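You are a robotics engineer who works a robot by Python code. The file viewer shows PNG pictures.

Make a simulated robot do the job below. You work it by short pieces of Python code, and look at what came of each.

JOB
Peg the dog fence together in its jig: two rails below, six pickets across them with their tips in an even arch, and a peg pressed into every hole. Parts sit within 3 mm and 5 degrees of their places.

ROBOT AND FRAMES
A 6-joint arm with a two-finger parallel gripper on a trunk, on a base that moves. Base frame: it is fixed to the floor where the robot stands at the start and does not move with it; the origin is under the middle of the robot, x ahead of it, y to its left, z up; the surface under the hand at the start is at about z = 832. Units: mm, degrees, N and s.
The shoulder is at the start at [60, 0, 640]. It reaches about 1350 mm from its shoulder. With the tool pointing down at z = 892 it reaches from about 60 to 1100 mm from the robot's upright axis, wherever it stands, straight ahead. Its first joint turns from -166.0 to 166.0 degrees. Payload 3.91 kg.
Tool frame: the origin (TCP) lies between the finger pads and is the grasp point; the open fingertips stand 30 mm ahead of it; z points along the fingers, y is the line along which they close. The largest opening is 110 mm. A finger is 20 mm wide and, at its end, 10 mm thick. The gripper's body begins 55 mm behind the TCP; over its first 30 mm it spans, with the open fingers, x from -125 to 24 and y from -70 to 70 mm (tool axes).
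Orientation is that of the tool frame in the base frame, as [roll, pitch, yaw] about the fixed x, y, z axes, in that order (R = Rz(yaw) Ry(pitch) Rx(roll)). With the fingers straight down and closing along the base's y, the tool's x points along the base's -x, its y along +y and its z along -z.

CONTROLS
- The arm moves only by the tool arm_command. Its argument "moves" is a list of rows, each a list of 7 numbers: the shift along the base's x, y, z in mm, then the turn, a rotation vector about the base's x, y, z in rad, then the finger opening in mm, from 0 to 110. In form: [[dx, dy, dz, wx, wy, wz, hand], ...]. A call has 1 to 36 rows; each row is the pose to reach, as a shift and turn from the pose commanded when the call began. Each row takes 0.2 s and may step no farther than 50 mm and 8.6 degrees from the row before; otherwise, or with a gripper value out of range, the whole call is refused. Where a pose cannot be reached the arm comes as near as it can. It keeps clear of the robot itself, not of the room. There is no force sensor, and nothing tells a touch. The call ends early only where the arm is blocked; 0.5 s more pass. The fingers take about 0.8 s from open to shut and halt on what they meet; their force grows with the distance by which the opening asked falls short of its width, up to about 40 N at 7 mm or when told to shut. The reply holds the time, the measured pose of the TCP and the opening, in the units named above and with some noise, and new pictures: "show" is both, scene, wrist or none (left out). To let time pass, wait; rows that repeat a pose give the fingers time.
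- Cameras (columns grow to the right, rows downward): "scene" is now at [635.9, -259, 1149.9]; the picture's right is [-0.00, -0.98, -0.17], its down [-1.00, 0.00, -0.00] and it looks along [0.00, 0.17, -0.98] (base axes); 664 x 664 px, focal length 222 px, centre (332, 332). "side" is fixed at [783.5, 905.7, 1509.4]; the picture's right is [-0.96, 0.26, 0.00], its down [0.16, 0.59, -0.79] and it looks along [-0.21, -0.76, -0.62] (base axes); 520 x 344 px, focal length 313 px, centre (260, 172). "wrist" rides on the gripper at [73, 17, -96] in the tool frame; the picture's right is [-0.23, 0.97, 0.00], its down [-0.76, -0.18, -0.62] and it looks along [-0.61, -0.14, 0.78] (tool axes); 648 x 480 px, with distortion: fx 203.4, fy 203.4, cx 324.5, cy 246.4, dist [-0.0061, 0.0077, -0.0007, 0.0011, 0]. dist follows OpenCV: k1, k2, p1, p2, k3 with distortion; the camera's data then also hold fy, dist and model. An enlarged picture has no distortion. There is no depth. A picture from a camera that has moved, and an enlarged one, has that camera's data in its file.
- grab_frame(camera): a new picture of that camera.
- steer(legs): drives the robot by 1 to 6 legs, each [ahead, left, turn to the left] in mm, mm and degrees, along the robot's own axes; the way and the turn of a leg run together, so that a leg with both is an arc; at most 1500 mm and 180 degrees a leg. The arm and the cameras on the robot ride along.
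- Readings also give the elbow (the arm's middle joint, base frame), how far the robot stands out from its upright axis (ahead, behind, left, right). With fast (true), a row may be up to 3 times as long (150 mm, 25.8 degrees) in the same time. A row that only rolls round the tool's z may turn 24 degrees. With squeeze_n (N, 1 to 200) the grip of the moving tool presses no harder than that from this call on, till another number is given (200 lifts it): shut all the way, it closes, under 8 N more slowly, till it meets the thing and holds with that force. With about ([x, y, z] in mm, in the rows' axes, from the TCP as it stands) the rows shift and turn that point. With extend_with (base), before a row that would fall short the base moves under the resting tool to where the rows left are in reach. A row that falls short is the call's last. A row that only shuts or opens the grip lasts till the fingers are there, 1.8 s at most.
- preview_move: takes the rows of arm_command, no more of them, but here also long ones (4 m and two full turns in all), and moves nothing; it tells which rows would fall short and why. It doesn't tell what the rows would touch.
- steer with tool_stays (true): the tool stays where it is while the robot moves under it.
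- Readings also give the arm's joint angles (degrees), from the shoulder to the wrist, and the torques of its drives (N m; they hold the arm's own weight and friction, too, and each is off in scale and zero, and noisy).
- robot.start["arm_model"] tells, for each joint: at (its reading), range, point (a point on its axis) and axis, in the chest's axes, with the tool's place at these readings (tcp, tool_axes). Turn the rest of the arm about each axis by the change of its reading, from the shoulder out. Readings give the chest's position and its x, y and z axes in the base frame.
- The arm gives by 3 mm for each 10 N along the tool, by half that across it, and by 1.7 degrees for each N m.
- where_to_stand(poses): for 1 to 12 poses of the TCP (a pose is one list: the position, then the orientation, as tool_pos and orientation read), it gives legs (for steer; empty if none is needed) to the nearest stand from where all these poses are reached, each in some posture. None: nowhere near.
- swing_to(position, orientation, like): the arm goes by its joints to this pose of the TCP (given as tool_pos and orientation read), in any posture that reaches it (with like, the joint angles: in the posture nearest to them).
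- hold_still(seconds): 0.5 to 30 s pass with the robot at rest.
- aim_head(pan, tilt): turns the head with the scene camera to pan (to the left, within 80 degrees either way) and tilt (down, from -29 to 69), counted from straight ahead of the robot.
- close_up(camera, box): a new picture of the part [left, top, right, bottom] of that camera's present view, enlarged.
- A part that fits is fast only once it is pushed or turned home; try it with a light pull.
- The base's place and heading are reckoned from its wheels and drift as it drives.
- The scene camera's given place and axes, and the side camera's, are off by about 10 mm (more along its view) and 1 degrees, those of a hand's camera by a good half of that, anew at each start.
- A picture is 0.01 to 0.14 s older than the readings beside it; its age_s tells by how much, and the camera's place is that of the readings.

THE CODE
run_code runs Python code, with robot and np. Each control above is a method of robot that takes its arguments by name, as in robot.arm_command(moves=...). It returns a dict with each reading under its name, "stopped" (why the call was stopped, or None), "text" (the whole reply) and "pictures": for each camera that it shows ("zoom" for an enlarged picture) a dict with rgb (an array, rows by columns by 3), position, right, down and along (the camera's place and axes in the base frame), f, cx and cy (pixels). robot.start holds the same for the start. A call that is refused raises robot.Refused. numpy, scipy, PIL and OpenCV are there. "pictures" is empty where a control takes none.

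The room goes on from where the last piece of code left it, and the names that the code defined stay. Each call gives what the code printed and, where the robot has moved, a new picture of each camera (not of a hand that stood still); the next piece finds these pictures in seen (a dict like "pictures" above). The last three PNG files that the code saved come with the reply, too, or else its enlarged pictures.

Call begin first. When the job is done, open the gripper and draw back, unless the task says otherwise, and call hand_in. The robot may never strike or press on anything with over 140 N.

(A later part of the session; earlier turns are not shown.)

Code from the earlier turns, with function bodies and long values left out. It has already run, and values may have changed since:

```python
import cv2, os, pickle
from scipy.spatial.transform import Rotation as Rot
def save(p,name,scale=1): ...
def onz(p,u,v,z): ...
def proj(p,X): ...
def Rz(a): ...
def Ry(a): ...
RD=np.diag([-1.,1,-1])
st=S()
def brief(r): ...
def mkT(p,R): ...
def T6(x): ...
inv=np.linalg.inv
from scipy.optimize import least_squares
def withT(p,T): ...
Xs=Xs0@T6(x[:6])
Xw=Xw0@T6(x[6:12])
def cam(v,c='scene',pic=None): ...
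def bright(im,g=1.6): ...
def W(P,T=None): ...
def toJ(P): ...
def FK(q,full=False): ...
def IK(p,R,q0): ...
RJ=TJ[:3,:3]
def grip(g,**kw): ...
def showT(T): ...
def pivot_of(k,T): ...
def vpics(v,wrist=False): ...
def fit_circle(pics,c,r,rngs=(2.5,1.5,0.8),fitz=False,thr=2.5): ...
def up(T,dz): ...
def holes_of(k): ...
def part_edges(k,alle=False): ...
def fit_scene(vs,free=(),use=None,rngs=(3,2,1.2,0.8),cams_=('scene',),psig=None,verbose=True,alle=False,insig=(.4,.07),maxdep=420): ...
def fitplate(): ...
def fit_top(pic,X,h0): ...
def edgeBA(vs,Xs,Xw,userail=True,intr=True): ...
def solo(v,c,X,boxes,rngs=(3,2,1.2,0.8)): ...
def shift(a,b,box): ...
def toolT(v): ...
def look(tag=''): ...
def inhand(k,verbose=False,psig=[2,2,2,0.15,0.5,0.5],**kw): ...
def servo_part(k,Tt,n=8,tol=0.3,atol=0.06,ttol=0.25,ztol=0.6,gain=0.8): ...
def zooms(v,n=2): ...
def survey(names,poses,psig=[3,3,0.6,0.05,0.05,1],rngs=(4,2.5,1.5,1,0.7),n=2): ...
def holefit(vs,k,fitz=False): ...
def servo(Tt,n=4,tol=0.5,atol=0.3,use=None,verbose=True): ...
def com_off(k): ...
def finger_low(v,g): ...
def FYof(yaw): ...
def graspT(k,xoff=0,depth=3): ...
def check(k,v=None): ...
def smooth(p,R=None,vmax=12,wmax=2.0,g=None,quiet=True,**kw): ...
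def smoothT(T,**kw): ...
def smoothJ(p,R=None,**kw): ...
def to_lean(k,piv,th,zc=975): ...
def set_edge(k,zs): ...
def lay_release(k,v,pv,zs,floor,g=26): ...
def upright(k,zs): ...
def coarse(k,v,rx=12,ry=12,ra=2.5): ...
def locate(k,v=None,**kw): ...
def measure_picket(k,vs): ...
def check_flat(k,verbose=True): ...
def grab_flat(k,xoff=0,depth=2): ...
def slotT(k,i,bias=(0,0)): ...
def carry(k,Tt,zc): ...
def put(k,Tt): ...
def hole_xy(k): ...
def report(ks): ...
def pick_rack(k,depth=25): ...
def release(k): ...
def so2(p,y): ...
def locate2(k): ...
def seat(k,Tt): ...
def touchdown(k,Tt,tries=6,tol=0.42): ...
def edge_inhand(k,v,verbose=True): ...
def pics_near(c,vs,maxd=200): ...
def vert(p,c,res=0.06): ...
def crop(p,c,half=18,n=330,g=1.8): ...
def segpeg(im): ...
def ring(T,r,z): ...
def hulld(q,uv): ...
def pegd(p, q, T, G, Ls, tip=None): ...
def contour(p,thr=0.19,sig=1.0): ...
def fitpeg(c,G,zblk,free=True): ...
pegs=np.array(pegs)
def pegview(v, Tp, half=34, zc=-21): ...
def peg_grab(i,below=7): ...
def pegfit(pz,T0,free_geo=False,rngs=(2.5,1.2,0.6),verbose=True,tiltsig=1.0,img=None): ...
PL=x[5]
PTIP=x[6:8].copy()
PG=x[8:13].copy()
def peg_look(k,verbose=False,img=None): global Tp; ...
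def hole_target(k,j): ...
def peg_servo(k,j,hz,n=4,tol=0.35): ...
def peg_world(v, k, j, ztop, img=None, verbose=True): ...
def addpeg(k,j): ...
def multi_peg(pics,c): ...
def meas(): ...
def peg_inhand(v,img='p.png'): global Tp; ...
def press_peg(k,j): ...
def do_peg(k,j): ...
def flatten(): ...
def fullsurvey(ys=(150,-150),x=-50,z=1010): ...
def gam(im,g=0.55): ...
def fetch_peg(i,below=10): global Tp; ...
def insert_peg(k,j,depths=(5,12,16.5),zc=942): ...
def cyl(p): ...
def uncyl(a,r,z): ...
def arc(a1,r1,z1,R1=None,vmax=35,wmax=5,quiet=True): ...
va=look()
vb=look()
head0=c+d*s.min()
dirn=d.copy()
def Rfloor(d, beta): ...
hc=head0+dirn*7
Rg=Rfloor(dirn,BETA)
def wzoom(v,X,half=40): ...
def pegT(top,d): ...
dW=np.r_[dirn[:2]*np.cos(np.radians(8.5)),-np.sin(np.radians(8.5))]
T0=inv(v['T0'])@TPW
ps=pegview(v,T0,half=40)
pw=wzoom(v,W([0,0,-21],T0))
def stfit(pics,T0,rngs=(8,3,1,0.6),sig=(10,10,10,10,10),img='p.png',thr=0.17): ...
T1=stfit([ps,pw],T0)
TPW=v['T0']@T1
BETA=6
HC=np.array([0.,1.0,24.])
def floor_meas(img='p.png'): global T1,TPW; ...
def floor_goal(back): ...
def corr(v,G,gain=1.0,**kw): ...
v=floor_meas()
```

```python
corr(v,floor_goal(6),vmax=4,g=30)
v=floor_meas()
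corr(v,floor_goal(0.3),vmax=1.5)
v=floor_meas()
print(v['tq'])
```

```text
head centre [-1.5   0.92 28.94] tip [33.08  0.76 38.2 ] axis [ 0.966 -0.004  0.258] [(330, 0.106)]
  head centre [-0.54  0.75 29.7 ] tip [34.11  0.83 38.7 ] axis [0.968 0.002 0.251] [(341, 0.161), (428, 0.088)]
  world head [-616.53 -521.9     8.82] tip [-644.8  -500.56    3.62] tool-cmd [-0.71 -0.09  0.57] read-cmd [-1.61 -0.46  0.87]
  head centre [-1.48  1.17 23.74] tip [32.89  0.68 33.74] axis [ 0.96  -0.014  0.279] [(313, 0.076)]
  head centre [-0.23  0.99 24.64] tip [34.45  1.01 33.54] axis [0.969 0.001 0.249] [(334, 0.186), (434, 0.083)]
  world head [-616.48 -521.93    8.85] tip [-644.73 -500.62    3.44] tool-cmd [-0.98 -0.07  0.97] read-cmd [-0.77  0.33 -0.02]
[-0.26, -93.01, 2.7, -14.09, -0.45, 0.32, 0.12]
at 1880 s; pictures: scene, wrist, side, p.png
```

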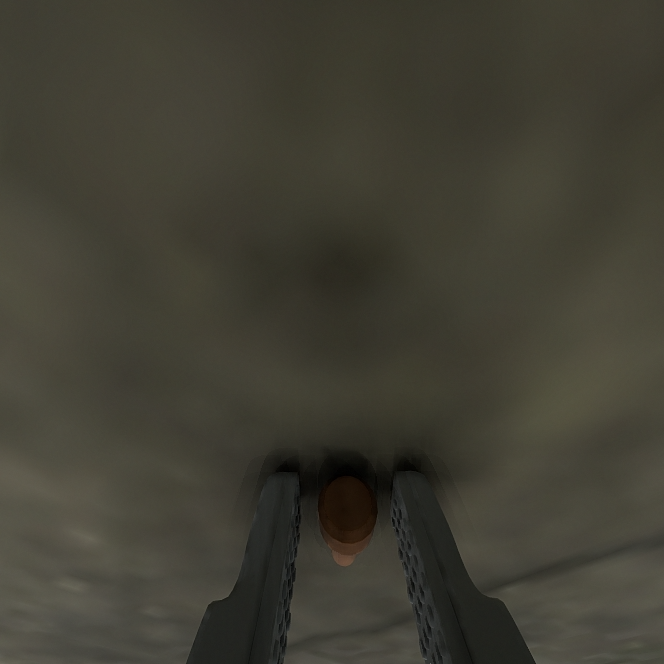

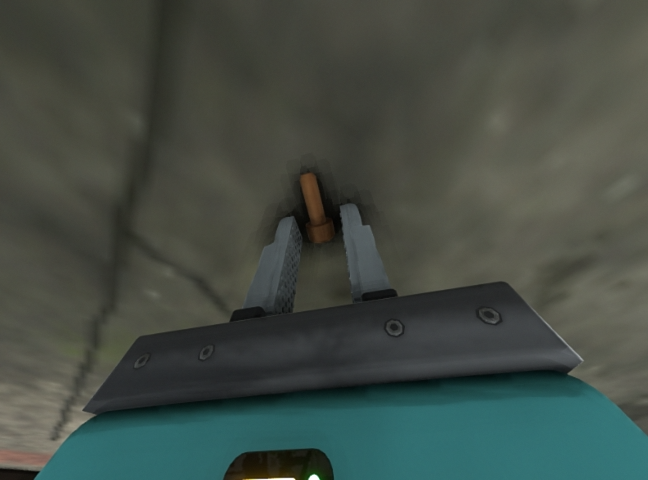

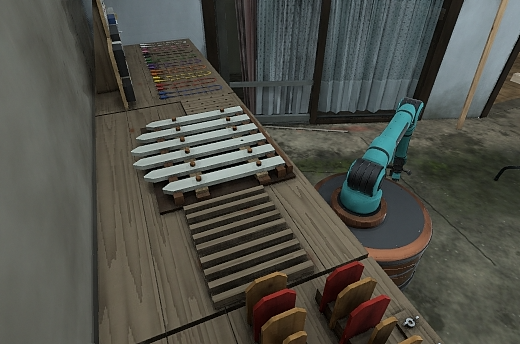

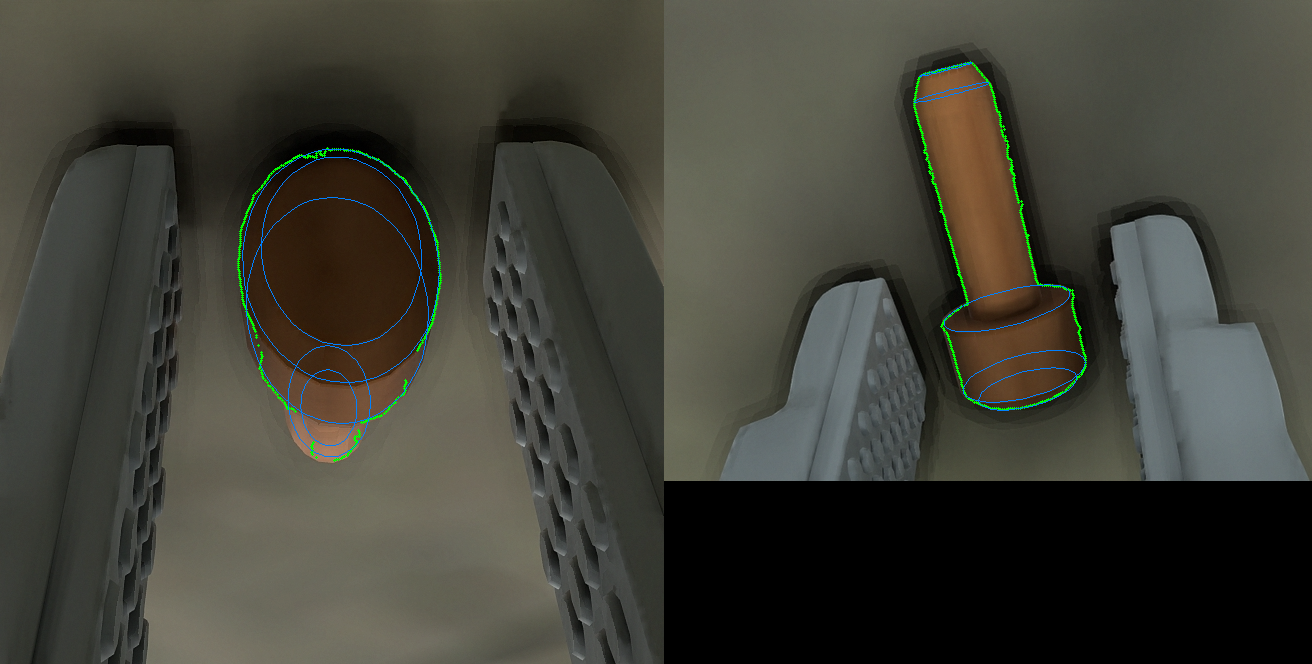

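```python
grip(22,quiet=True); r=grip(0); robot.hold_still(seconds=0.7)
r=smooth(st.p+[0,0,8],vmax=2,quiet=False)
r=smooth(st.p+[0,0,30],vmax=5,quiet=False)
Th=T1.copy()
def inhand(img='p.png',rngs=(3,1,0.6)):
    global Th
    v=look(); assert v['gap']>12,'lost'
    ps=pegview(v,Th,half=34); pw=wzoom(v,W([0,0,-21],Th),half=42); Th=stfit([ps,pw],Th,rngs=rngs,img=img); return v
v=inhand()
```

```text
t=1881.1 pos [-616.0, -523.6, 33.3] ori [179.7, -5.6, 142.7] gap 16.2 J [140.9, 77.4, 0.0, 79.0, -14.1, 22.9, -90.6] T [-0.13, -92.27, 2.57, -14.25, -0.41, 0.29, 0.09] stop None
t=1883.2 pos [-616.1, -523.8, 39.9] ori [179.8, -5.6, 142.7] gap 16.2 J [140.9, 76.7, 0.0, 79.6, -14.1, 22.9, -90.7] T [0.29, -92.2, 2.49, -13.97, -0.36, 0.29, 0.04] stop None
t=1885.2 pos [-615.4, -523.6, 71.5] ori [179.7, -5.6, 142.7] gap 16.2 J [140.9, 74.1, 0.0, 81.7, -13.7, 23.6, -91.0] T [-0.15, -92.46, 2.59, -14.06, -0.34, 0.35, 0.06] stop None
  head centre [-0.07  0.88 23.84] tip [34.54  0.57 33.02] axis [ 0.967 -0.009  0.256] [(260, 0.135), (363, 0.079)]
at 1886 s; pictures: scene, wrist, side, p.png
```

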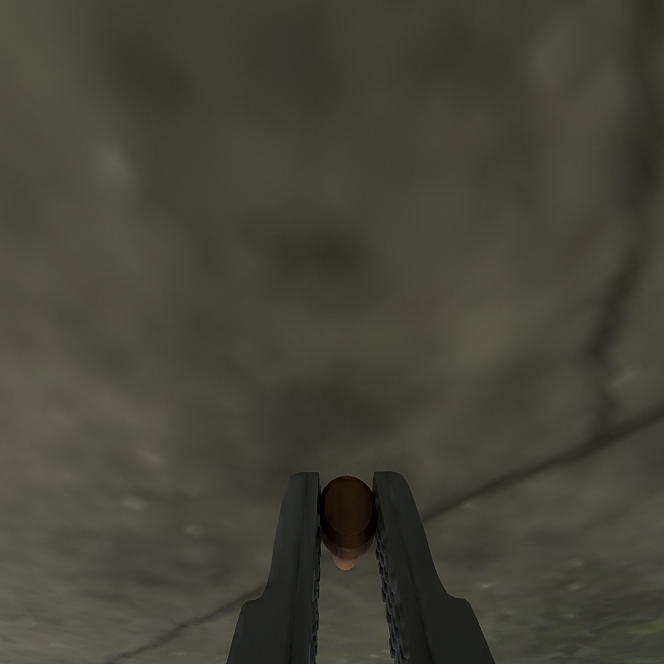

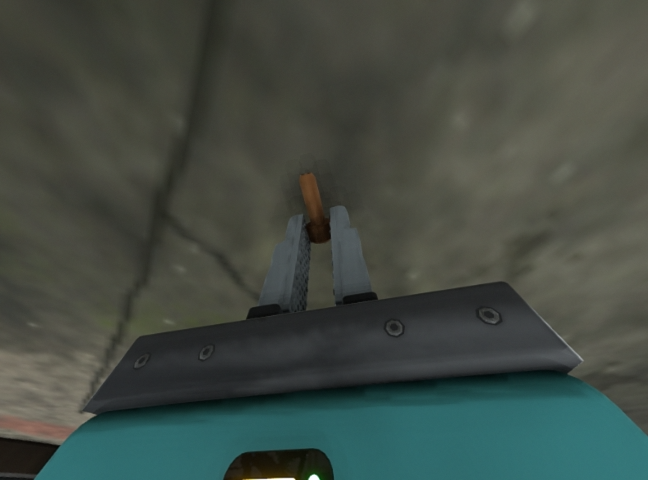

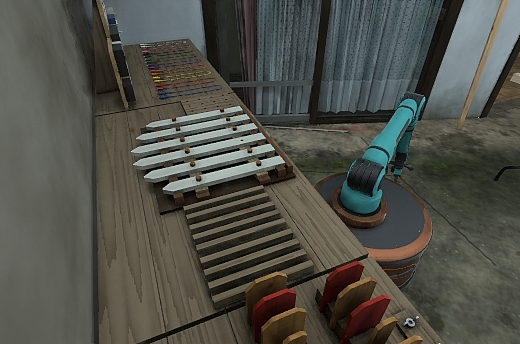

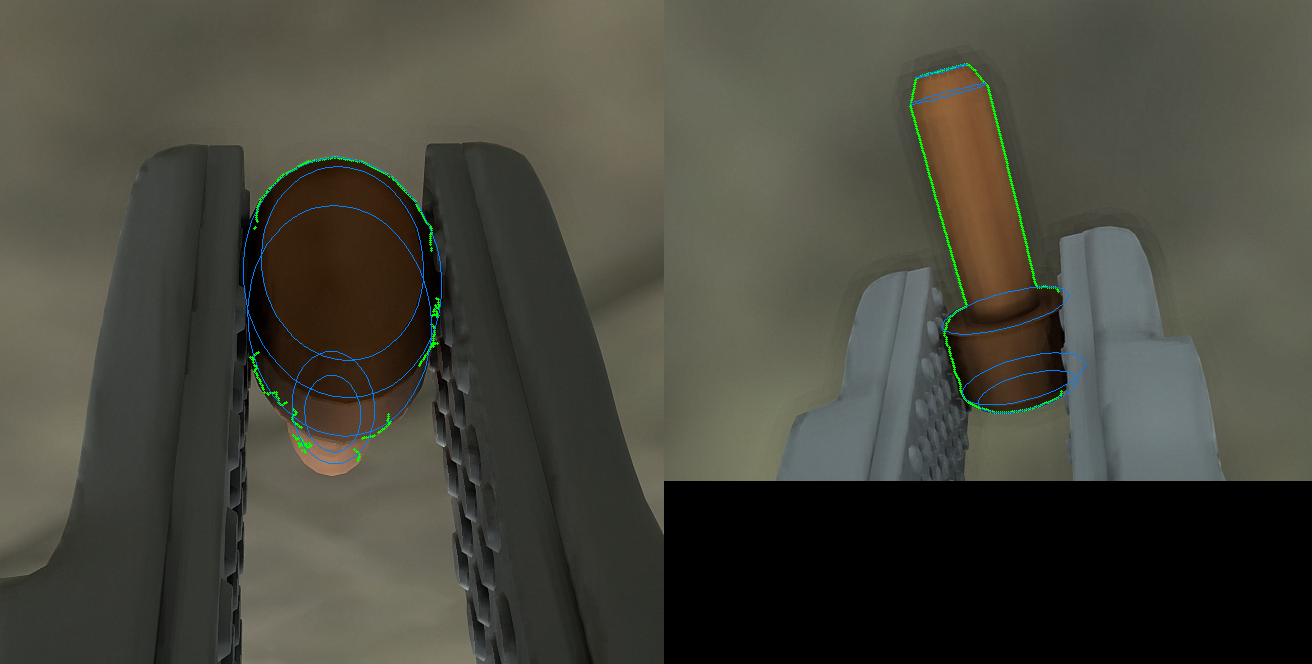

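```python
a,rr,z=cyl(st.p)
r=arc(a,800,350,Rz(a)@RD,vmax=20,wmax=5); print(brief(r)); assert r['finger_gap']>14
r=arc(-120,600,800,vmax=25); print(brief(r)); assert r['finger_gap']>14
r=arc(-85,560,1000,vmax=25); print(brief(r)); assert r['finger_gap']>14
v=inhand()
```

```text
t=1892.4 pos [-573.5, -491.3, 350.6] ori [-179.9, 0.2, 37.9] gap 16.2 J [142.2, 48.2, 0.0, 100.2, -0.2, 31.2, 0.1] T [0.16, -80.9, 2.59, -18.17, -0.37, 0.05, 0.02] stop None
t=1900.1 pos [-240.5, -520.6, 800.3] ori [-179.8, 0.1, 60.0] gap 16.2 J [120.1, 4.8, 0.0, 113.7, -0.2, 61.3, 0.0] T [0.28, -39.12, 2.05, -26.39, -0.42, 0.06, 0.08] stop None
t=1906.4 pos [107.2, -558.4, 1000.9] ori [-179.8, -0.1, 94.9] gap 16.2 J [85.2, -3.6, 0.0, 101.3, -0.1, 82.2, -0.1] T [0.25, -28.65, 2.33, -28.22, -0.36, 0.03, 0.08] stop None
  head centre [ 0.15  0.37 23.31] tip [34.23  0.65 34.28] axis [0.952 0.008 0.307] [(266, 0.201), (335, 0.166)]
at 1907 s; pictures: scene, wrist, side, p.png
```

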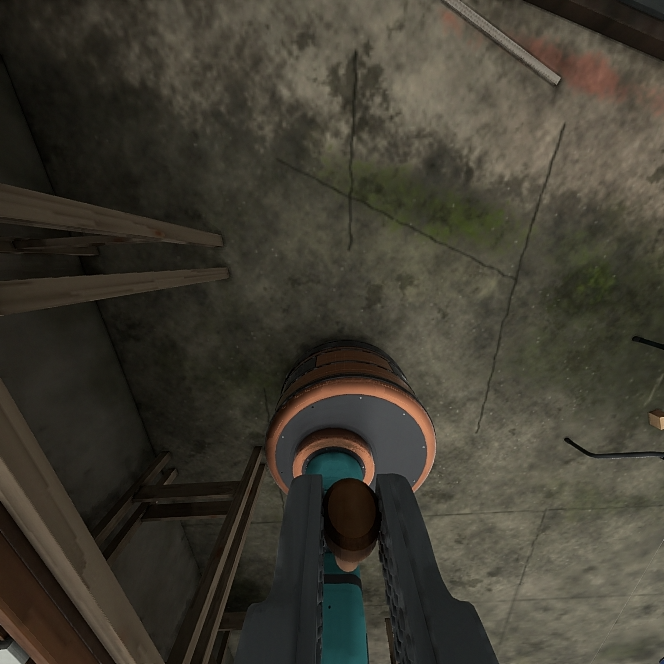

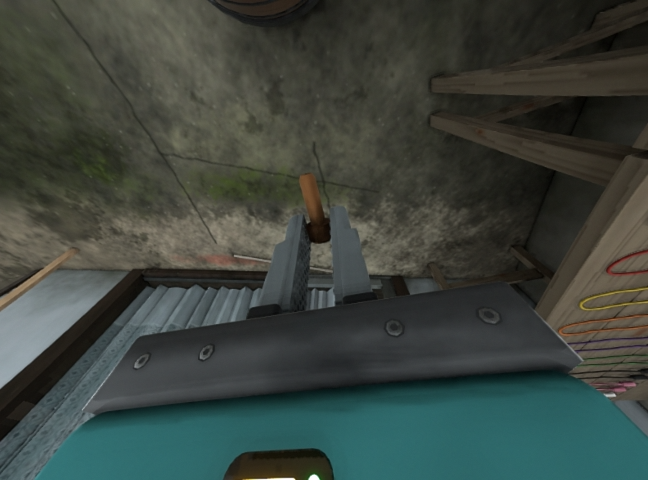

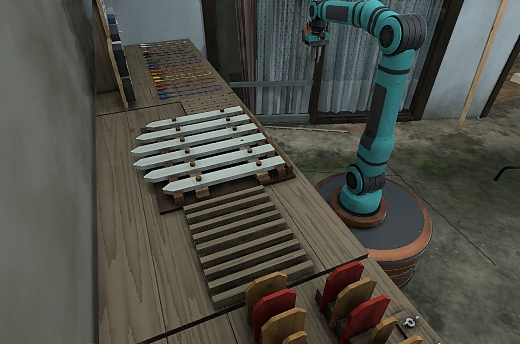

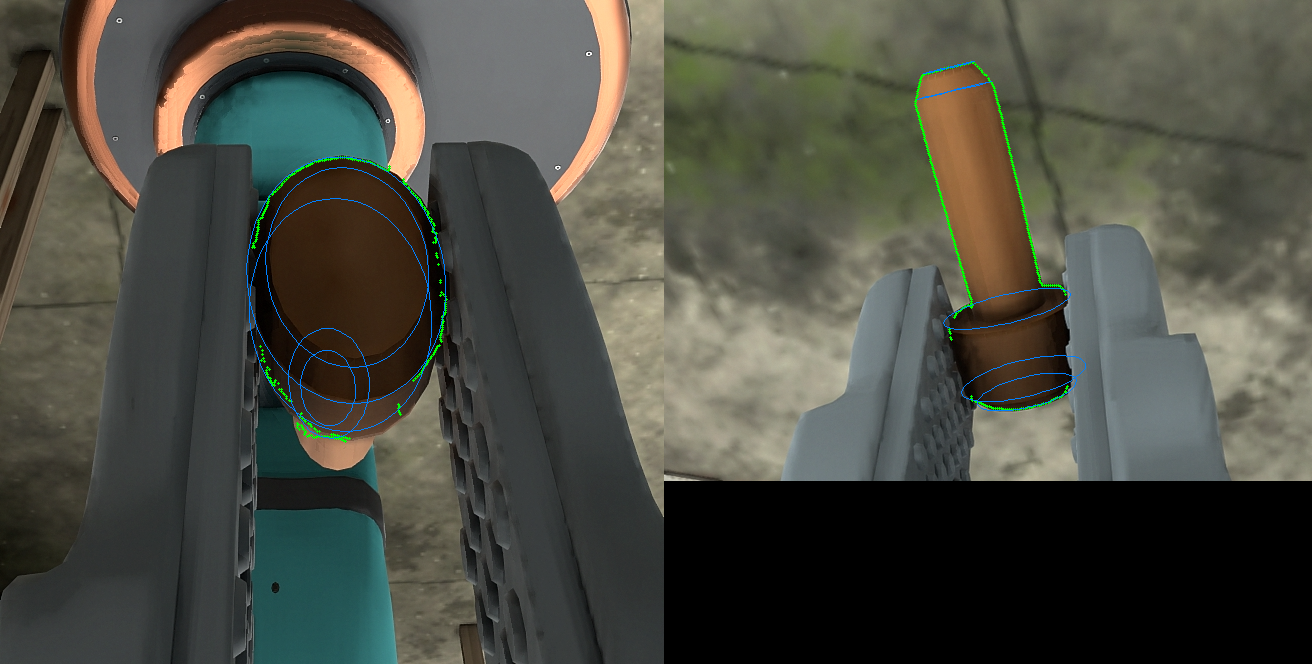

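```python
ps=pegview(v,Th,half=34); pw=wzoom(v,W([0,0,-21],Th),half=42)
_stfit=stfit
def stfit(pics,T0,rngs=(8,3,1,0.6),sig=(10,10,10,10,10),img='p.png',thr=(0.09,0.17)):
    qs=[contour(p,t)[::2] for p,t in zip(pics,thr)]; ss=[p['f']/((W([0,0,-20],T0)-p['position'])@p['along']) for p in pics]; x=np.zeros(5)
    def dist(x,i,q): return pegd(pics[i],q,T0@T6(np.r_[x,0]),PG,PL,PTIP)[0]/ss[i]
    for rg in rngs:
        sel=[q[np.abs(dist(x,i,q))<rg] for i,q in enumerate(qs)]
        so=least_squares(lambda y:np.concatenate([dist(y,i,q)/0.1 for i,q in enumerate(sel) if len(q)]+[y/np.array(sig)*5]),x,loss='soft_l1',max_nfev=25); x=so.x
    T=T0@T6(np.r_[x,0])
    print('  head centre',W([0,0,-7],T).round(2),'tip',W([0,0,-PL],T).round(2),'axis',(-T[:3,2]).round(3),[(len(q),round(float(np.median(np.abs(dist(x,i,q)))),3)) for i,q in enumerate(sel) if len(q)])
    if img:
        ims=[]
        for p,q in zip(pics,sel):
            im=bright(p['rgb'],1.4)
            for a in q: cv2.circle(im,(int(a[0]),int(a[1])),1,(0,255,0),-1)
            for r_,z_ in((PG[0],0),(PG[1],-PG[2]),(PG[1],-PG[3]),(PG[4],-PL+PTIP[1]),(PTIP[0],-PL)):
                cv2.polylines(im,[proj(p,ring(T,r_,z_)).astype(np.int32)],True,(0,128,255),1)
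            ims.append(cv2.copyMakeBorder(im,0,664-im.shape[0],0,0,cv2.BORDER_CONSTANT))
        save(np.hstack(ims),img)
    return T
Th=stfit([ps,pw],Th,rngs=(3,1.5,1,0.6))
AL=np.degrees(np.arccos(-Th[2,2])); print(AL)
print([ (i,np.round(c,1)) for i,c in enumerate(pegs)])
RH=RJ@Ry(-AL)@RD
p1=W([-230,-375,1010]); 
q=np.array(v['J']); a0=cyl(st.p)[0]; pA=uncyl(-60,640,1010); RA=Rz(-60)@RD
for t in np.linspace(0,1,9):
    R=Rot.from_rotvec(Rot.from_matrix(RH@RA.T).as_rotvec()*t).as_matrix()@RA; q=IK(pA+(p1-pA)*t,R,q); T,P,A=FK(q,True); print(q.round(0),toJ(T[:3,3]).round(0),toJ(P[4]).round(0))
```

```text
head centre [ 0.26  0.16 23.25] tip [34.97  1.   31.95] axis [0.97  0.023 0.243] [(320, 0.154), (305, 0.254)]
75.92998301098999
[(0, array([   5. , -320.4,  865.8])), (1, array([   5.1, -375.3,  865.7])), (2, array([   5.1, -430.2,  865.6])), (3, array([ -54.9, -320.4,  865.8])), (4, array([ -54.9, -375.3,  865.7])), (5, array([ -54.9, -430.3,  865.8])), (6, array([-114.9, -320.4,  865.8])), (7, array([-114.8, -375.2,  865.9])), (8, array([-114.9, -430.3,  865.7])), (9, array([-174.7, -320.5,  866. ])), (10, array([-174.7, -375.3,  866.1])), (11, array([-175.1, -430.2,  865.5]))]
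[60.  4.  0. 92.  0. 84. -0.] [-382. -400. 1010.] [-382. -400. 1215.]
[60.  2.  0. 95.  6. 75. -9.] [-363. -397. 1010.] [-394. -379. 1212.]
[ 61.   0.   0.  98.  14.  68. -19.] [-344. -394. 1010.] [-407. -363. 1203.]
[ 62.  -1.   0. 101.  24.  61. -32.] [-325. -391. 1010.] [-419. -351. 1188.]
[ 62.  -2.   0. 104.  36.  57. -47.] [-306. -388. 1010.] [-430. -345. 1168.]
[ 63.  -2.   0. 106.  50.  55. -63.] [-287. -385. 1010.] [-437. -345. 1144.]
[ 63.  -1.   0. 108.  63.  57. -80.] [-268. -381. 1010.] [-440. -350. 1117.]
[ 64.   1.   0. 109.  75.  61. -96.] [-249. -378. 1010.] [-437. -360. 1089.]
[  63.    3.    0.  110.   84.   68. -109.] [-230. -375. 1010.] [-429. -375. 1060.]
at 1907 s; pictures: p.png
```

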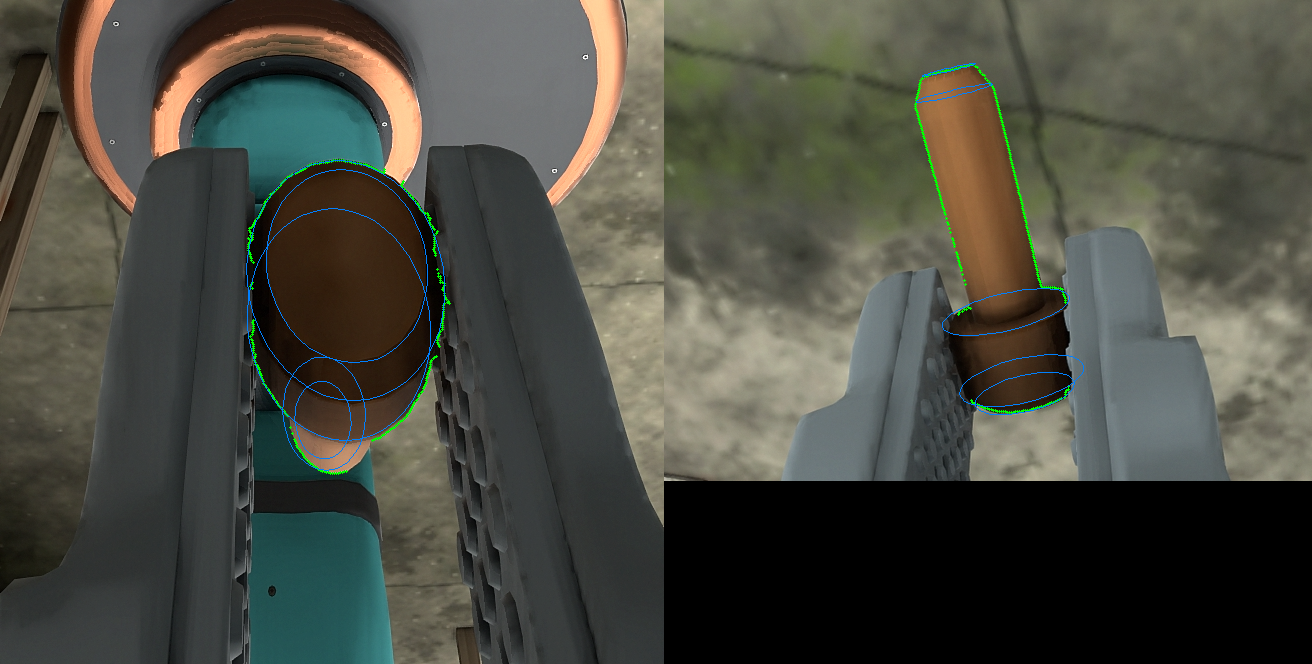

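```python
def headrel(v):
    T=inv(mkT(v['p'],v['R']))@v['T0']; return np.r_[T[:3,3],np.degrees(Rot.from_matrix(T[:3,:3]).as_rotvec())].round(2)
print(headrel(va),headrel(vb),headrel(v))
r=arc(-60,640,1010,RA,vmax=20); assert r['finger_gap']>14
r=smooth(p1,RH,vmax=12,wmax=4.5,quiet=False); assert r['finger_gap']>14
r=smooth(W([-197.5,-375.3,950]),RH,vmax=8,quiet=False); assert r['finger_gap']>14
v=inhand(); print(headrel(v))
```

```text
[-0.79  0.49 -0.45  0.01  0.06  0.07] [-0.58  0.77  0.24 -0.1   0.13  0.02] [ 0.46  0.72  1.   -0.02  0.1  -0.04]
t=1918.4 pos [526.9, -507.9, 1009.3] ori [178.3, 75.9, -173.7] gap 16.2 J [63.4, 2.7, 0.0, 109.9, 83.4, 67.8, -108.7] T [-0.94, -36.34, 2.47, -27.91, 0.87, 0.86, 0.06] stop None
t=1921.3 pos [557.8, -503.8, 950.2] ori [-180.0, 75.8, -172.1] gap 16.2 J [60.5, 5.7, 0.0, 113.0, 87.3, 64.6, -115.6] T [-0.94, -39.57, 1.96, -27.13, 0.68, 0.86, 0.06] stop None
  head centre [ 0.58  1.11 22.81] tip [34.84  0.47 33.17] axis [ 0.957 -0.018  0.289] [(137, 0.227), (346, 0.113)]
[ 0.37  0.76 -0.06 -0.05  0.13 -0.04]
at 1922 s; pictures: scene, wrist, side, p.png
```

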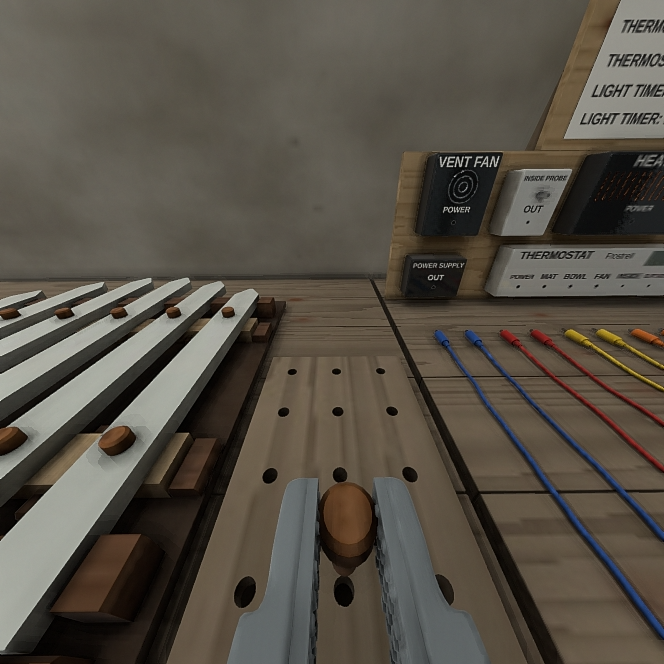

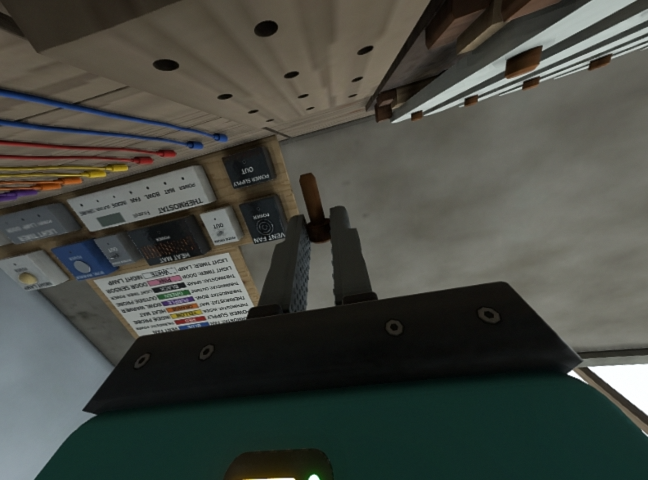

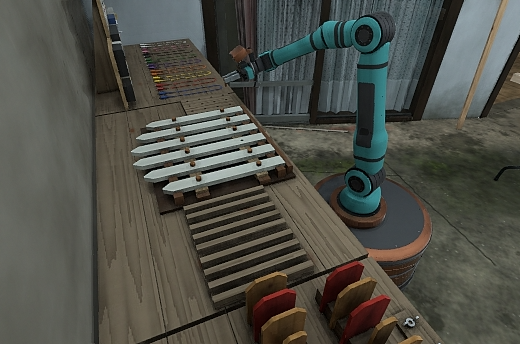

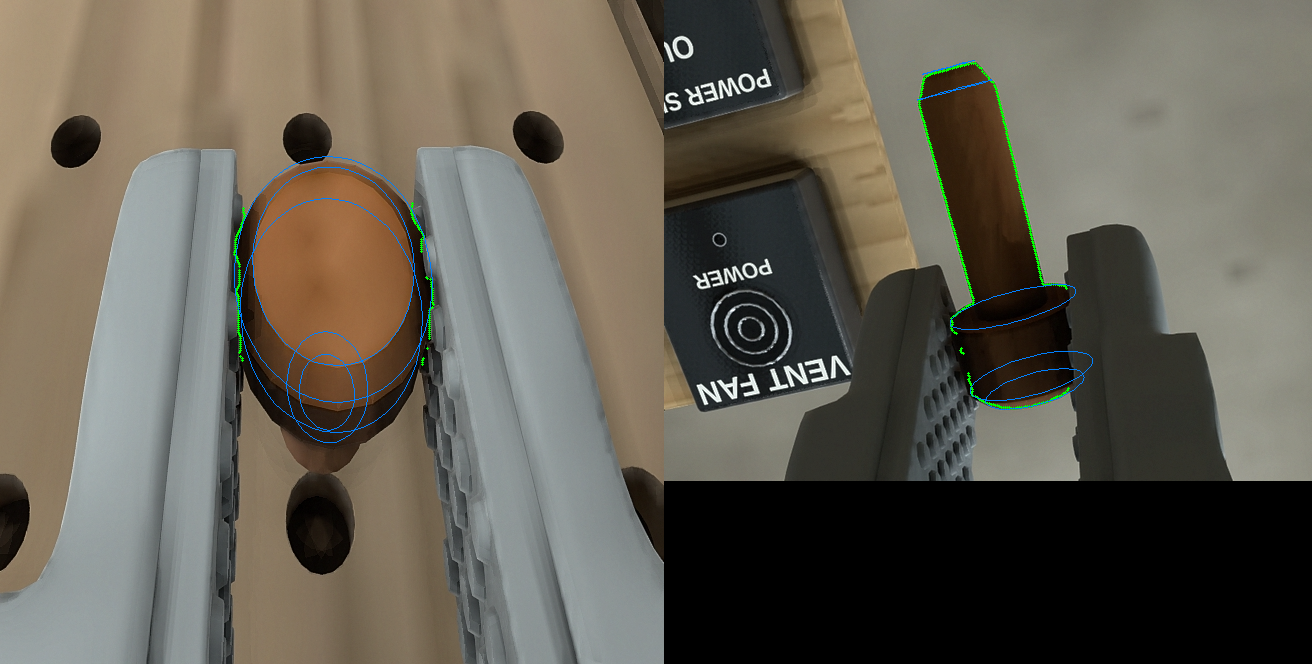

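```python
pa=cam(va)
for u in [(300,60),(265,185),(230,320),(200,425),(172,530)]: print(toJ(onz(pa,*u,818.6)).round(0))
from scipy.ndimage import map_coordinates
ZB=839.3
HB=np.array([[x,y,ZB] for x in (5.1,-54.9,-114.9,-174.9) for y in (-320.3,-375.3,-430.3)])
ang=np.linspace(0,2*np.pi,40,endpoint=False); CU=np.c_[np.cos(ang),np.sin(ang),0*ang]
def rimpts(p,c,r,rg):
    g=cv2.GaussianBlur(p['rgb'].astype(np.float32).sum(2),(0,0),0.8); g=np.log(g+20)
    t=np.linspace(-rg,rg,41); P=c+CU[:,None,:]*(r+t)[None,:,None]; u=proj(p,W(P.reshape(-1,3))).reshape(len(CU),len(t),2)
    H,Wd=g.shape; ok=((u[...,0]>2)&(u[...,0]<Wd-2)&(u[...,1]>2)&(u[...,1]<H-2)).all(1)
    val=map_coordinates(p['rgb'].astype(np.float32).sum(2),[u[...,1]-0.5,u[...,0]-0.5],order=1,mode='nearest')
    out=[]
    for i in np.where(ok)[0]:
        a=val[i]; hi=np.median(a[-8:]); lo=np.median(a[:8])
        if hi<lo*1.5 or a[-8:].std()>0.1*hi: continue
        k=np.where(a<(hi+max(lo,0.3*hi))/2)[0]
        if len(k)==0 or k[-1]>=len(a)-3: continue
        k=k[-1]; f=((hi+max(lo,0.3*hi))/2-a[k])/(a[k+1]-a[k]); out.append(u[i,k]+(u[i,k+1]-u[i,k])*f)
    return np.array(out).reshape(-1,2)
def onplane(p,u,z):
    x=(u[:,0]-p['cx'])/p['f']; y=(u[:,1]-p['cy'])/p.get('fy',p['f']); d=x[:,None]*p['right']+y[:,None]*p['down']+p['along']
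    return toJ(p['position']+d*((z-p['position'][2])/d[:,2])[:,None])
def blockfit(pics,Tc,holes,rngs=(4,2.5,2),r0=6.0,sig=(2,2,2,0.7,0.7,0.7)):
    x=np.r_[np.zeros(6),r0]
    for rg in rngs:
        T=Tc@T6(x[:6]); obs=[(p,h,rimpts(withT(p,T),HB[h],x[6],rg)) for p in pics for h in holes if (W(HB[h])-T[:3,3])@T[:3,2]>10]; obs=[o for o in obs if len(o[2])>8]
        def res(y):
            T=Tc@T6(y[:6]); out=[]
            for p,h,u in obs:
                X=onplane(withT(p,T),u,ZB); dd=np.linalg.norm(W(HB[h])-T[:3,3]); out.append((np.linalg.norm((X-HB[h])[:,:2],axis=1)-y[6])/(0.15*(dd/150)**1.5))
            return np.concatenate(out+[y[:6]/np.array(sig)*3,[(y[6]-r0)*3]])
        so=least_squares(res,x,loss='soft_l1',max_nfev=20); x=so.x
    print('  cam corr',x.round(2),sorted({h for _,h,_ in obs}),'med %.2f'%np.median(np.abs(so.fun)))
    return Tc@T6(x[:6]),obs
zs=[robot.close_up(camera='scene',box=b)['pictures']['zoom'] for b in ([225,340,455,570],[215,424,455,664])]
zw=[robot.close_up(camera='wrist',box=[130,0,400,200])['pictures']['zoom']]
Ts_,ob=blockfit(zs,v['T0']@Xs,range(12)); Tw_,ow=blockfit(zw,v['T0']@Xw,range(12))
print(toJ((Ts_@inv(Xs))[:3,3]),toJ((Tw_@inv(Xw))[:3,3]),toJ(v['T0'][:3,3]))
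ims=[]
for p,T in ((zs[1],Ts_),(zw[0],Tw_)):
    im=bright(p['rgb'],1.5)
    for h in HB: cv2.polylines(im,[proj(withT(p,T),W(h+CU*6)).astype(np.int32)],True,(0,255,0),1)
    ims.append(cv2.copyMakeBorder(im,0,664-im.shape[0],0,0,cv2.BORDER_CONSTANT))
save(np.hstack(ims),'h.png')
```

```text
[-263. -603.  819.]
[-261. -482.  819.]
[-263. -304.  819.]
[-260. -110.  819.]
[-260.  162.  819.]
  cam corr [ 0.49  0.22  0.75  0.01 -0.01  0.01  5.81] [0, 1, 2, 3, 4, 5, 6, 7, 8, 9, 10, 11] med 0.14
  cam corr [-0.96 -2.29  0.34 -0.09 -0.06  0.19  3.75] [2, 5, 7, 8, 10, 11] med 1.44
[-198.894 -375.004  949.266] [-198.318 -375.24   947.845] [-199.428 -374.529  949.854]
at 1922 s; pictures: h.png
```

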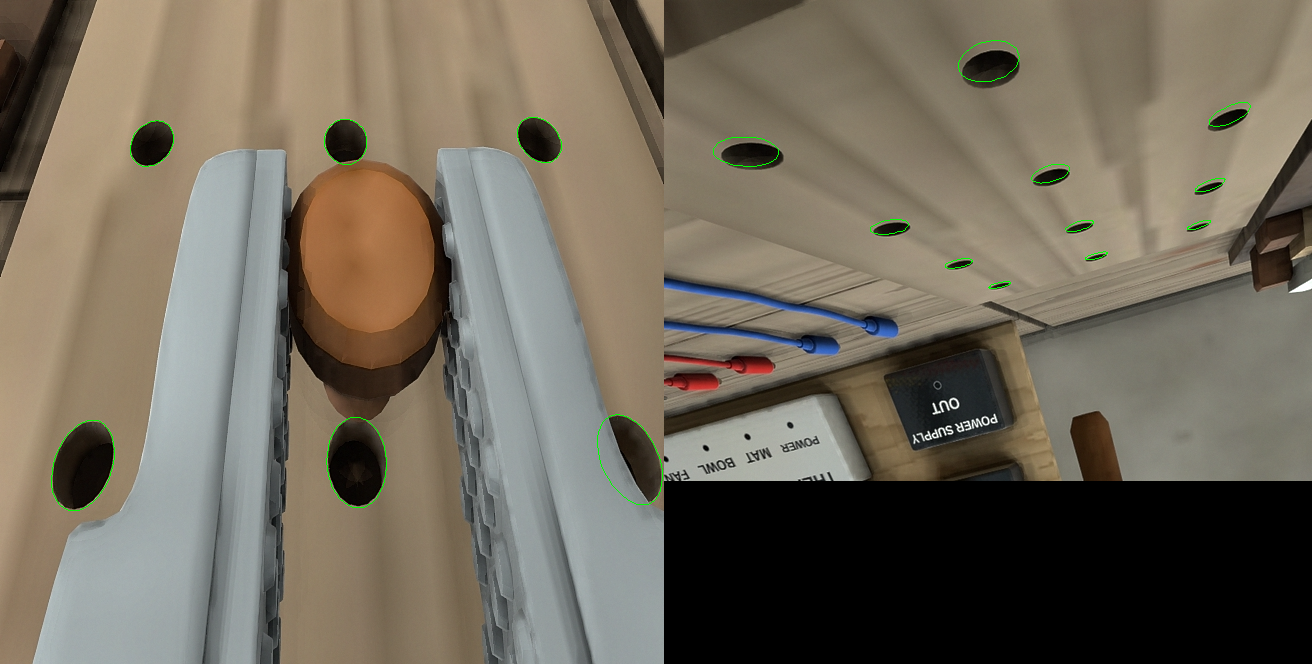

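```python
_segpeg=segpeg
def seg2(im):
    f=cv2.GaussianBlur(im.astype(np.float32),(0,0),1.2); return (f[...,0]-f[...,1])/(f.sum(2)+12)
def contour2(p,thr):
    global segpeg
    segpeg=seg2
    try: return contour(p,thr)
    finally: segpeg=_segpeg
def blobfit(p,Tc,holes,sig=(2,2,2,0.7,0.7,0.7)):
    g=cv2.GaussianBlur(p['rgb'].astype(np.float32).sum(2),(0,0),0.8); bg=cv2.morphologyEx(g,cv2.MORPH_CLOSE,np.ones((61,61),np.uint8)); m=(g<0.72*bg).astype(np.uint8)
    n,lab,stt,cen=cv2.connectedComponentsWithStats(m); cen=cen+0.5; obs=[]
    for h in holes:
        u=proj(withT(p,Tc),W(HB[h]))[0]; d=np.linalg.norm(cen-u,axis=1); d[stt[:,4]<25]=1e9; d[0]=1e9; k=d.argmin()
        if d[k]<14: obs.append((h,cen[k]))
    def pc(T,h):
        U=proj(withT(p,T),W(HB[h]+CU*5.8)).astype(np.float32); M=cv2.moments(U); return np.array([M['m10'],M['m01']])/M['m00']
    so=least_squares(lambda y:np.concatenate([(pc(Tc@T6(y),h)-u)/0.4 for h,u in obs]+[y/np.array(sig)]),np.zeros(6),loss='soft_l1')
    print('  wrist corr',so.x.round(2),len(obs),'med %.2f'%np.median(np.abs(so.fun))); return Tc@T6(so.x)
Tw_=blobfit(zw[0],v['T0']@Xw,range(12)); print(toJ((Tw_@inv(Xw))[:3,3]))
def pegW(pics,qs,T0,rngs=(2.5,1.5,1,0.6),sig=(5,5,5,5,5),img='p.png'):
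    ss=[p['f']/((W([0,0,-20],T0)-p['position'])@p['along']) for p in pics]; x=np.zeros(5)
    def dist(x,i,q): return pegd(pics[i],q,T0@T6(np.r_[x,0]),PG,PL,PTIP)[0]/ss[i]
    for rg in rngs:
        sel=[q[np.abs(dist(x,i,q))<rg] for i,q in enumerate(qs)]
        so=least_squares(lambda y:np.concatenate([dist(y,i,q)/0.1 for i,q in enumerate(sel) if len(q)]+[y/np.array(sig)*5]),x,loss='soft_l1',max_nfev=25); x=so.x
    T=T0@T6(np.r_[x,0]); print('  peg (jig) head',toJ(W([0,0,-7],T)).round(2),'tip',toJ(W([0,0,-PL],T)).round(2),[(len(q),round(float(np.median(np.abs(dist(x,i,q)))),3)) for i,q in enumerate(sel) if len(q)])
    ims=[]
    for p,q in zip(pics,sel):
        im=bright(p['rgb'],1.4)
        for a in q: cv2.circle(im,(int(a[0]),int(a[1])),1,(0,255,0),-1)
        for r_,z_ in((PG[0],0),(PG[1],-PG[2]),(PG[1],-PG[3]),(PG[4],-PL+PTIP[1]),(PTIP[0],-PL)):
            cv2.polylines(im,[proj(p,ring(T,r_,z_)).astype(np.int32)],True,(0,128,255),1)
        cv2.polylines(im,[proj(p,W(HB[10]+CU*5.8)).astype(np.int32)],True,(255,255,0),1)
        ims.append(cv2.copyMakeBorder(im,0,664-im.shape[0],0,0,cv2.BORDER_CONSTANT))
    save(np.hstack(ims),img); return T
ps=withT(pegview(v,Th,half=34),Ts_); pw=withT(wzoom(v,W([0,0,-21],Th),half=42),Tw_)
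Th0=pegT(np.array([0.3,0.8,23.2])-7*np.array([0.97,0,0.243]),np.array([0.97,0,0.243]))
TPW=pegW([ps,pw],[contour2(ps,0.088)[::2],contour(pw,0.15)[::2]],Ts_@inv(Xs)@Th0)
```

```text
wrist corr [-0.92 -0.21  0.21  0.01  0.18 -0.18] 9 med 3.54
[-199.171 -375.06   949.623]
  peg (jig) head [-177.53 -373.78  943.36] tip [-178.08 -374.39  907.57] [(360, 0.14), (361, 0.189)]
at 1922 s; pictures: p.png
```

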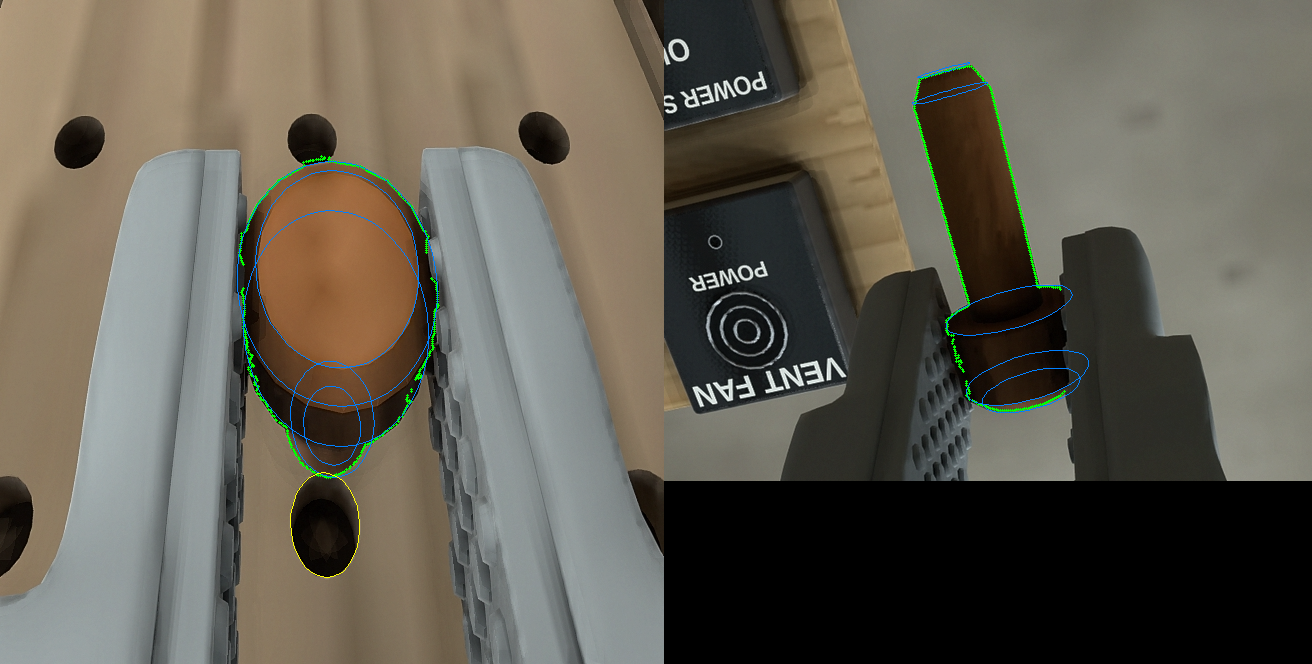

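```python
Pc=inv(Ts_)@TPW; Cs=inv(v['T0']@Xs)@Ts_; Cw=inv(Ts_)@Tw_
def bmeas(img='p.png',fitpeg=True):
    global Ts_,TPW,Pc,Cs
    v=look(); assert v['gap']>12,'lost'
    zs=[robot.close_up(camera='scene',box=b)['pictures']['zoom'] for b in ([190,290,490,590],[130,364,430,664],[260,364,560,664])]
    Ts_,ob=blockfit(zs,v['T0']@Xs@Cs,range(12),rngs=(3,2,2),r0=5.8); Cs=inv(v['T0']@Xs)@Ts_
    ps=withT(pegview(v,Th,half=34),Ts_); pw=withT(wzoom(v,W([0,0,-21],Th),half=42),Ts_@Cw)
    print('  rigid tip',toJ(W([0,0,-PL],Ts_@Pc)).round(2),'tool',toJ((Ts_@inv(Xs))[:3,3]).round(2),'cmd',toJ(st.p).round(2))
    TPW=pegW([ps,pw],[contour2(ps,0.088)[::2],contour(pw,0.15)[::2]],Ts_@Pc,rngs=(1.2,0.8,0.6),sig=(1,1,1,1,1),img=img)
    return v
tip=toJ(W([0,0,-PL],TPW)); e=HB[10]+[0,0,20]-tip; print(e)
smooth(st.p+RJ@e,vmax=5)
v=bmeas(); print(v['tq'])
```

```text
[  3.182  -0.91  -48.274]
  cam corr [-0.05  0.01  0.03 -0.01 -0.01 -0.    5.82] [0, 1, 2, 3, 4, 5, 6, 7, 8, 9, 10, 11] med 0.20
  rigid tip [-174.24 -375.69  859.64] tool [-195.04 -376.31  901.34] cmd [-194.32 -376.21  901.73]
  peg (jig) head [-173.72 -375.09  895.44] tip [-174.5  -375.66  859.66] [(338, 0.102), (367, 0.151)]
[-0.24, -42.64, 2.14, -26.27, 0.59, 1.06, 0.07]
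at 1926 s; pictures: scene, wrist, side, p.png
```

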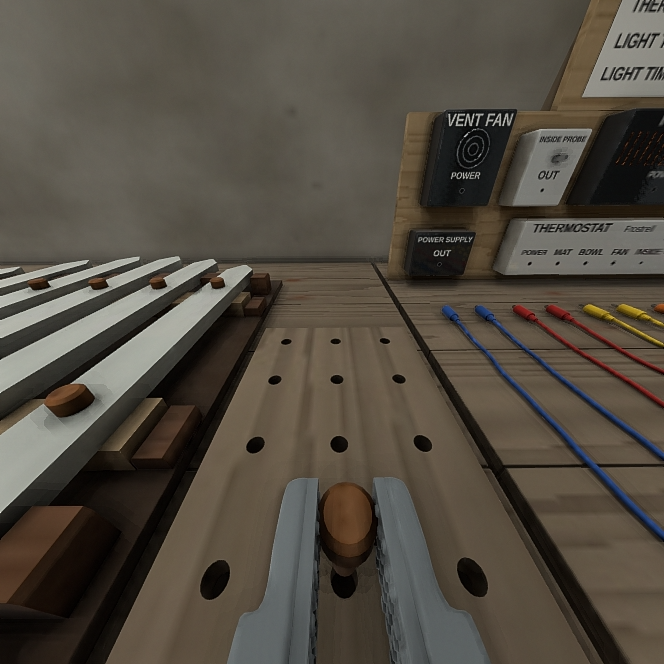

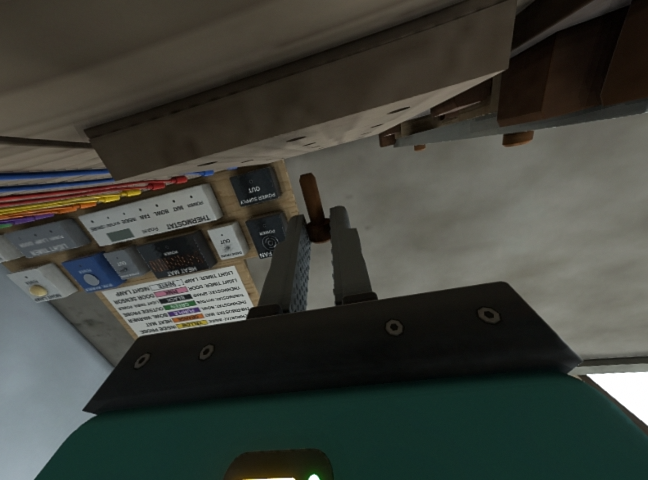

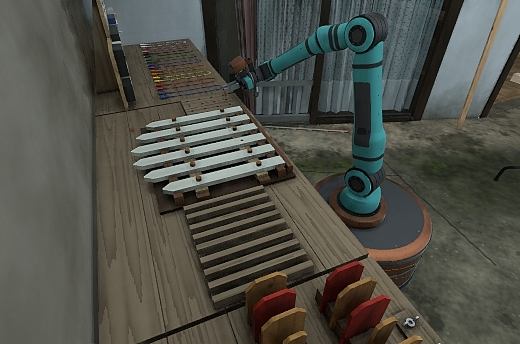

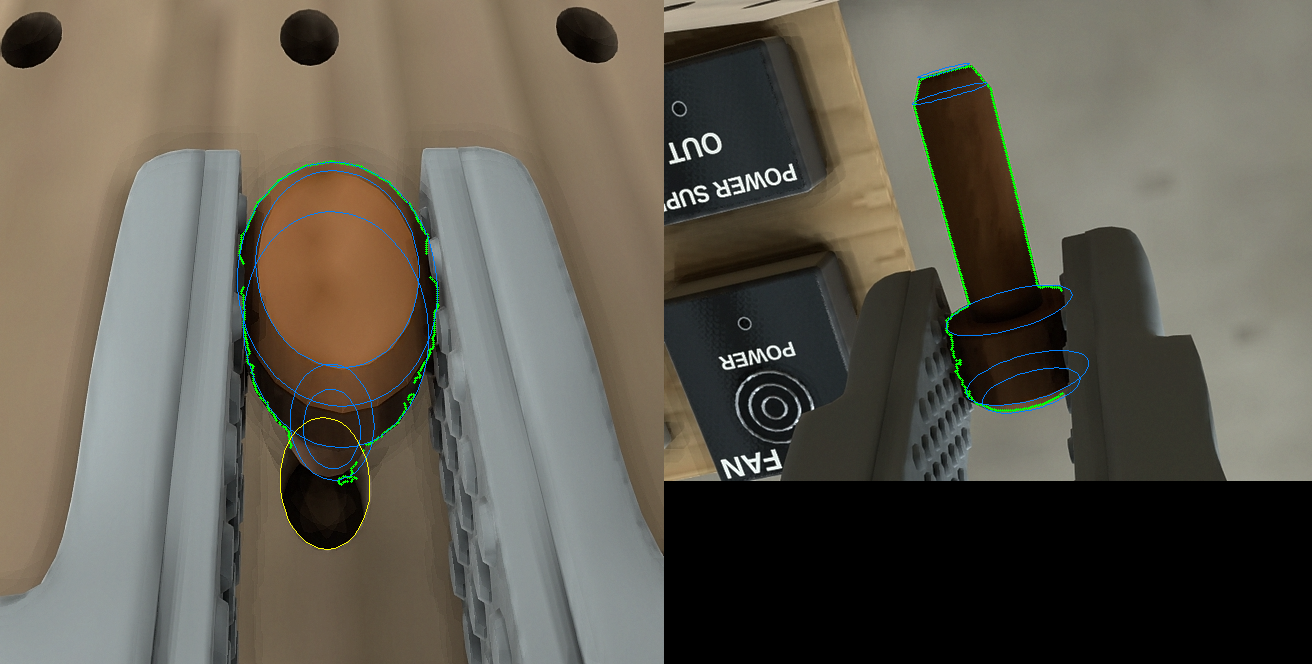

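```python
def bservo(h,gain=0.9,vmax=2.5):
    P=toJ(W([[0,0,-PL+7],[0,0,-PL]],Ts_@Pc)); e=np.r_[(HB[10,:2]-P[0,:2])*gain,ZB+h-P[1,2]]; print('  move',e.round(2)); smooth(st.p+RJ@e,vmax=vmax); return bmeas()
v=bservo(3); print(v['tq'])
```

```text
move [ -0.69   0.25 -17.34]
  cam corr [ 0.04  0.03 -0.01  0.01  0.01  0.    5.82] [0, 1, 2, 3, 4, 5, 6, 7, 8, 9, 11] med 0.21
  rigid tip [-175.76 -375.01  842.33] tool [-196.57 -375.62  884.02] cmd [-195.01 -375.96  884.39]
  peg (jig) head [-175.28 -374.38  878.17] tip [-176.63 -374.88  842.4 ] [(416, 0.132), (363, 0.171)]
[-0.25, -42.93, 2.28, -25.47, 0.64, 1.09, 0.07]
at 1928 s; pictures: scene, wrist, side, p.png
```

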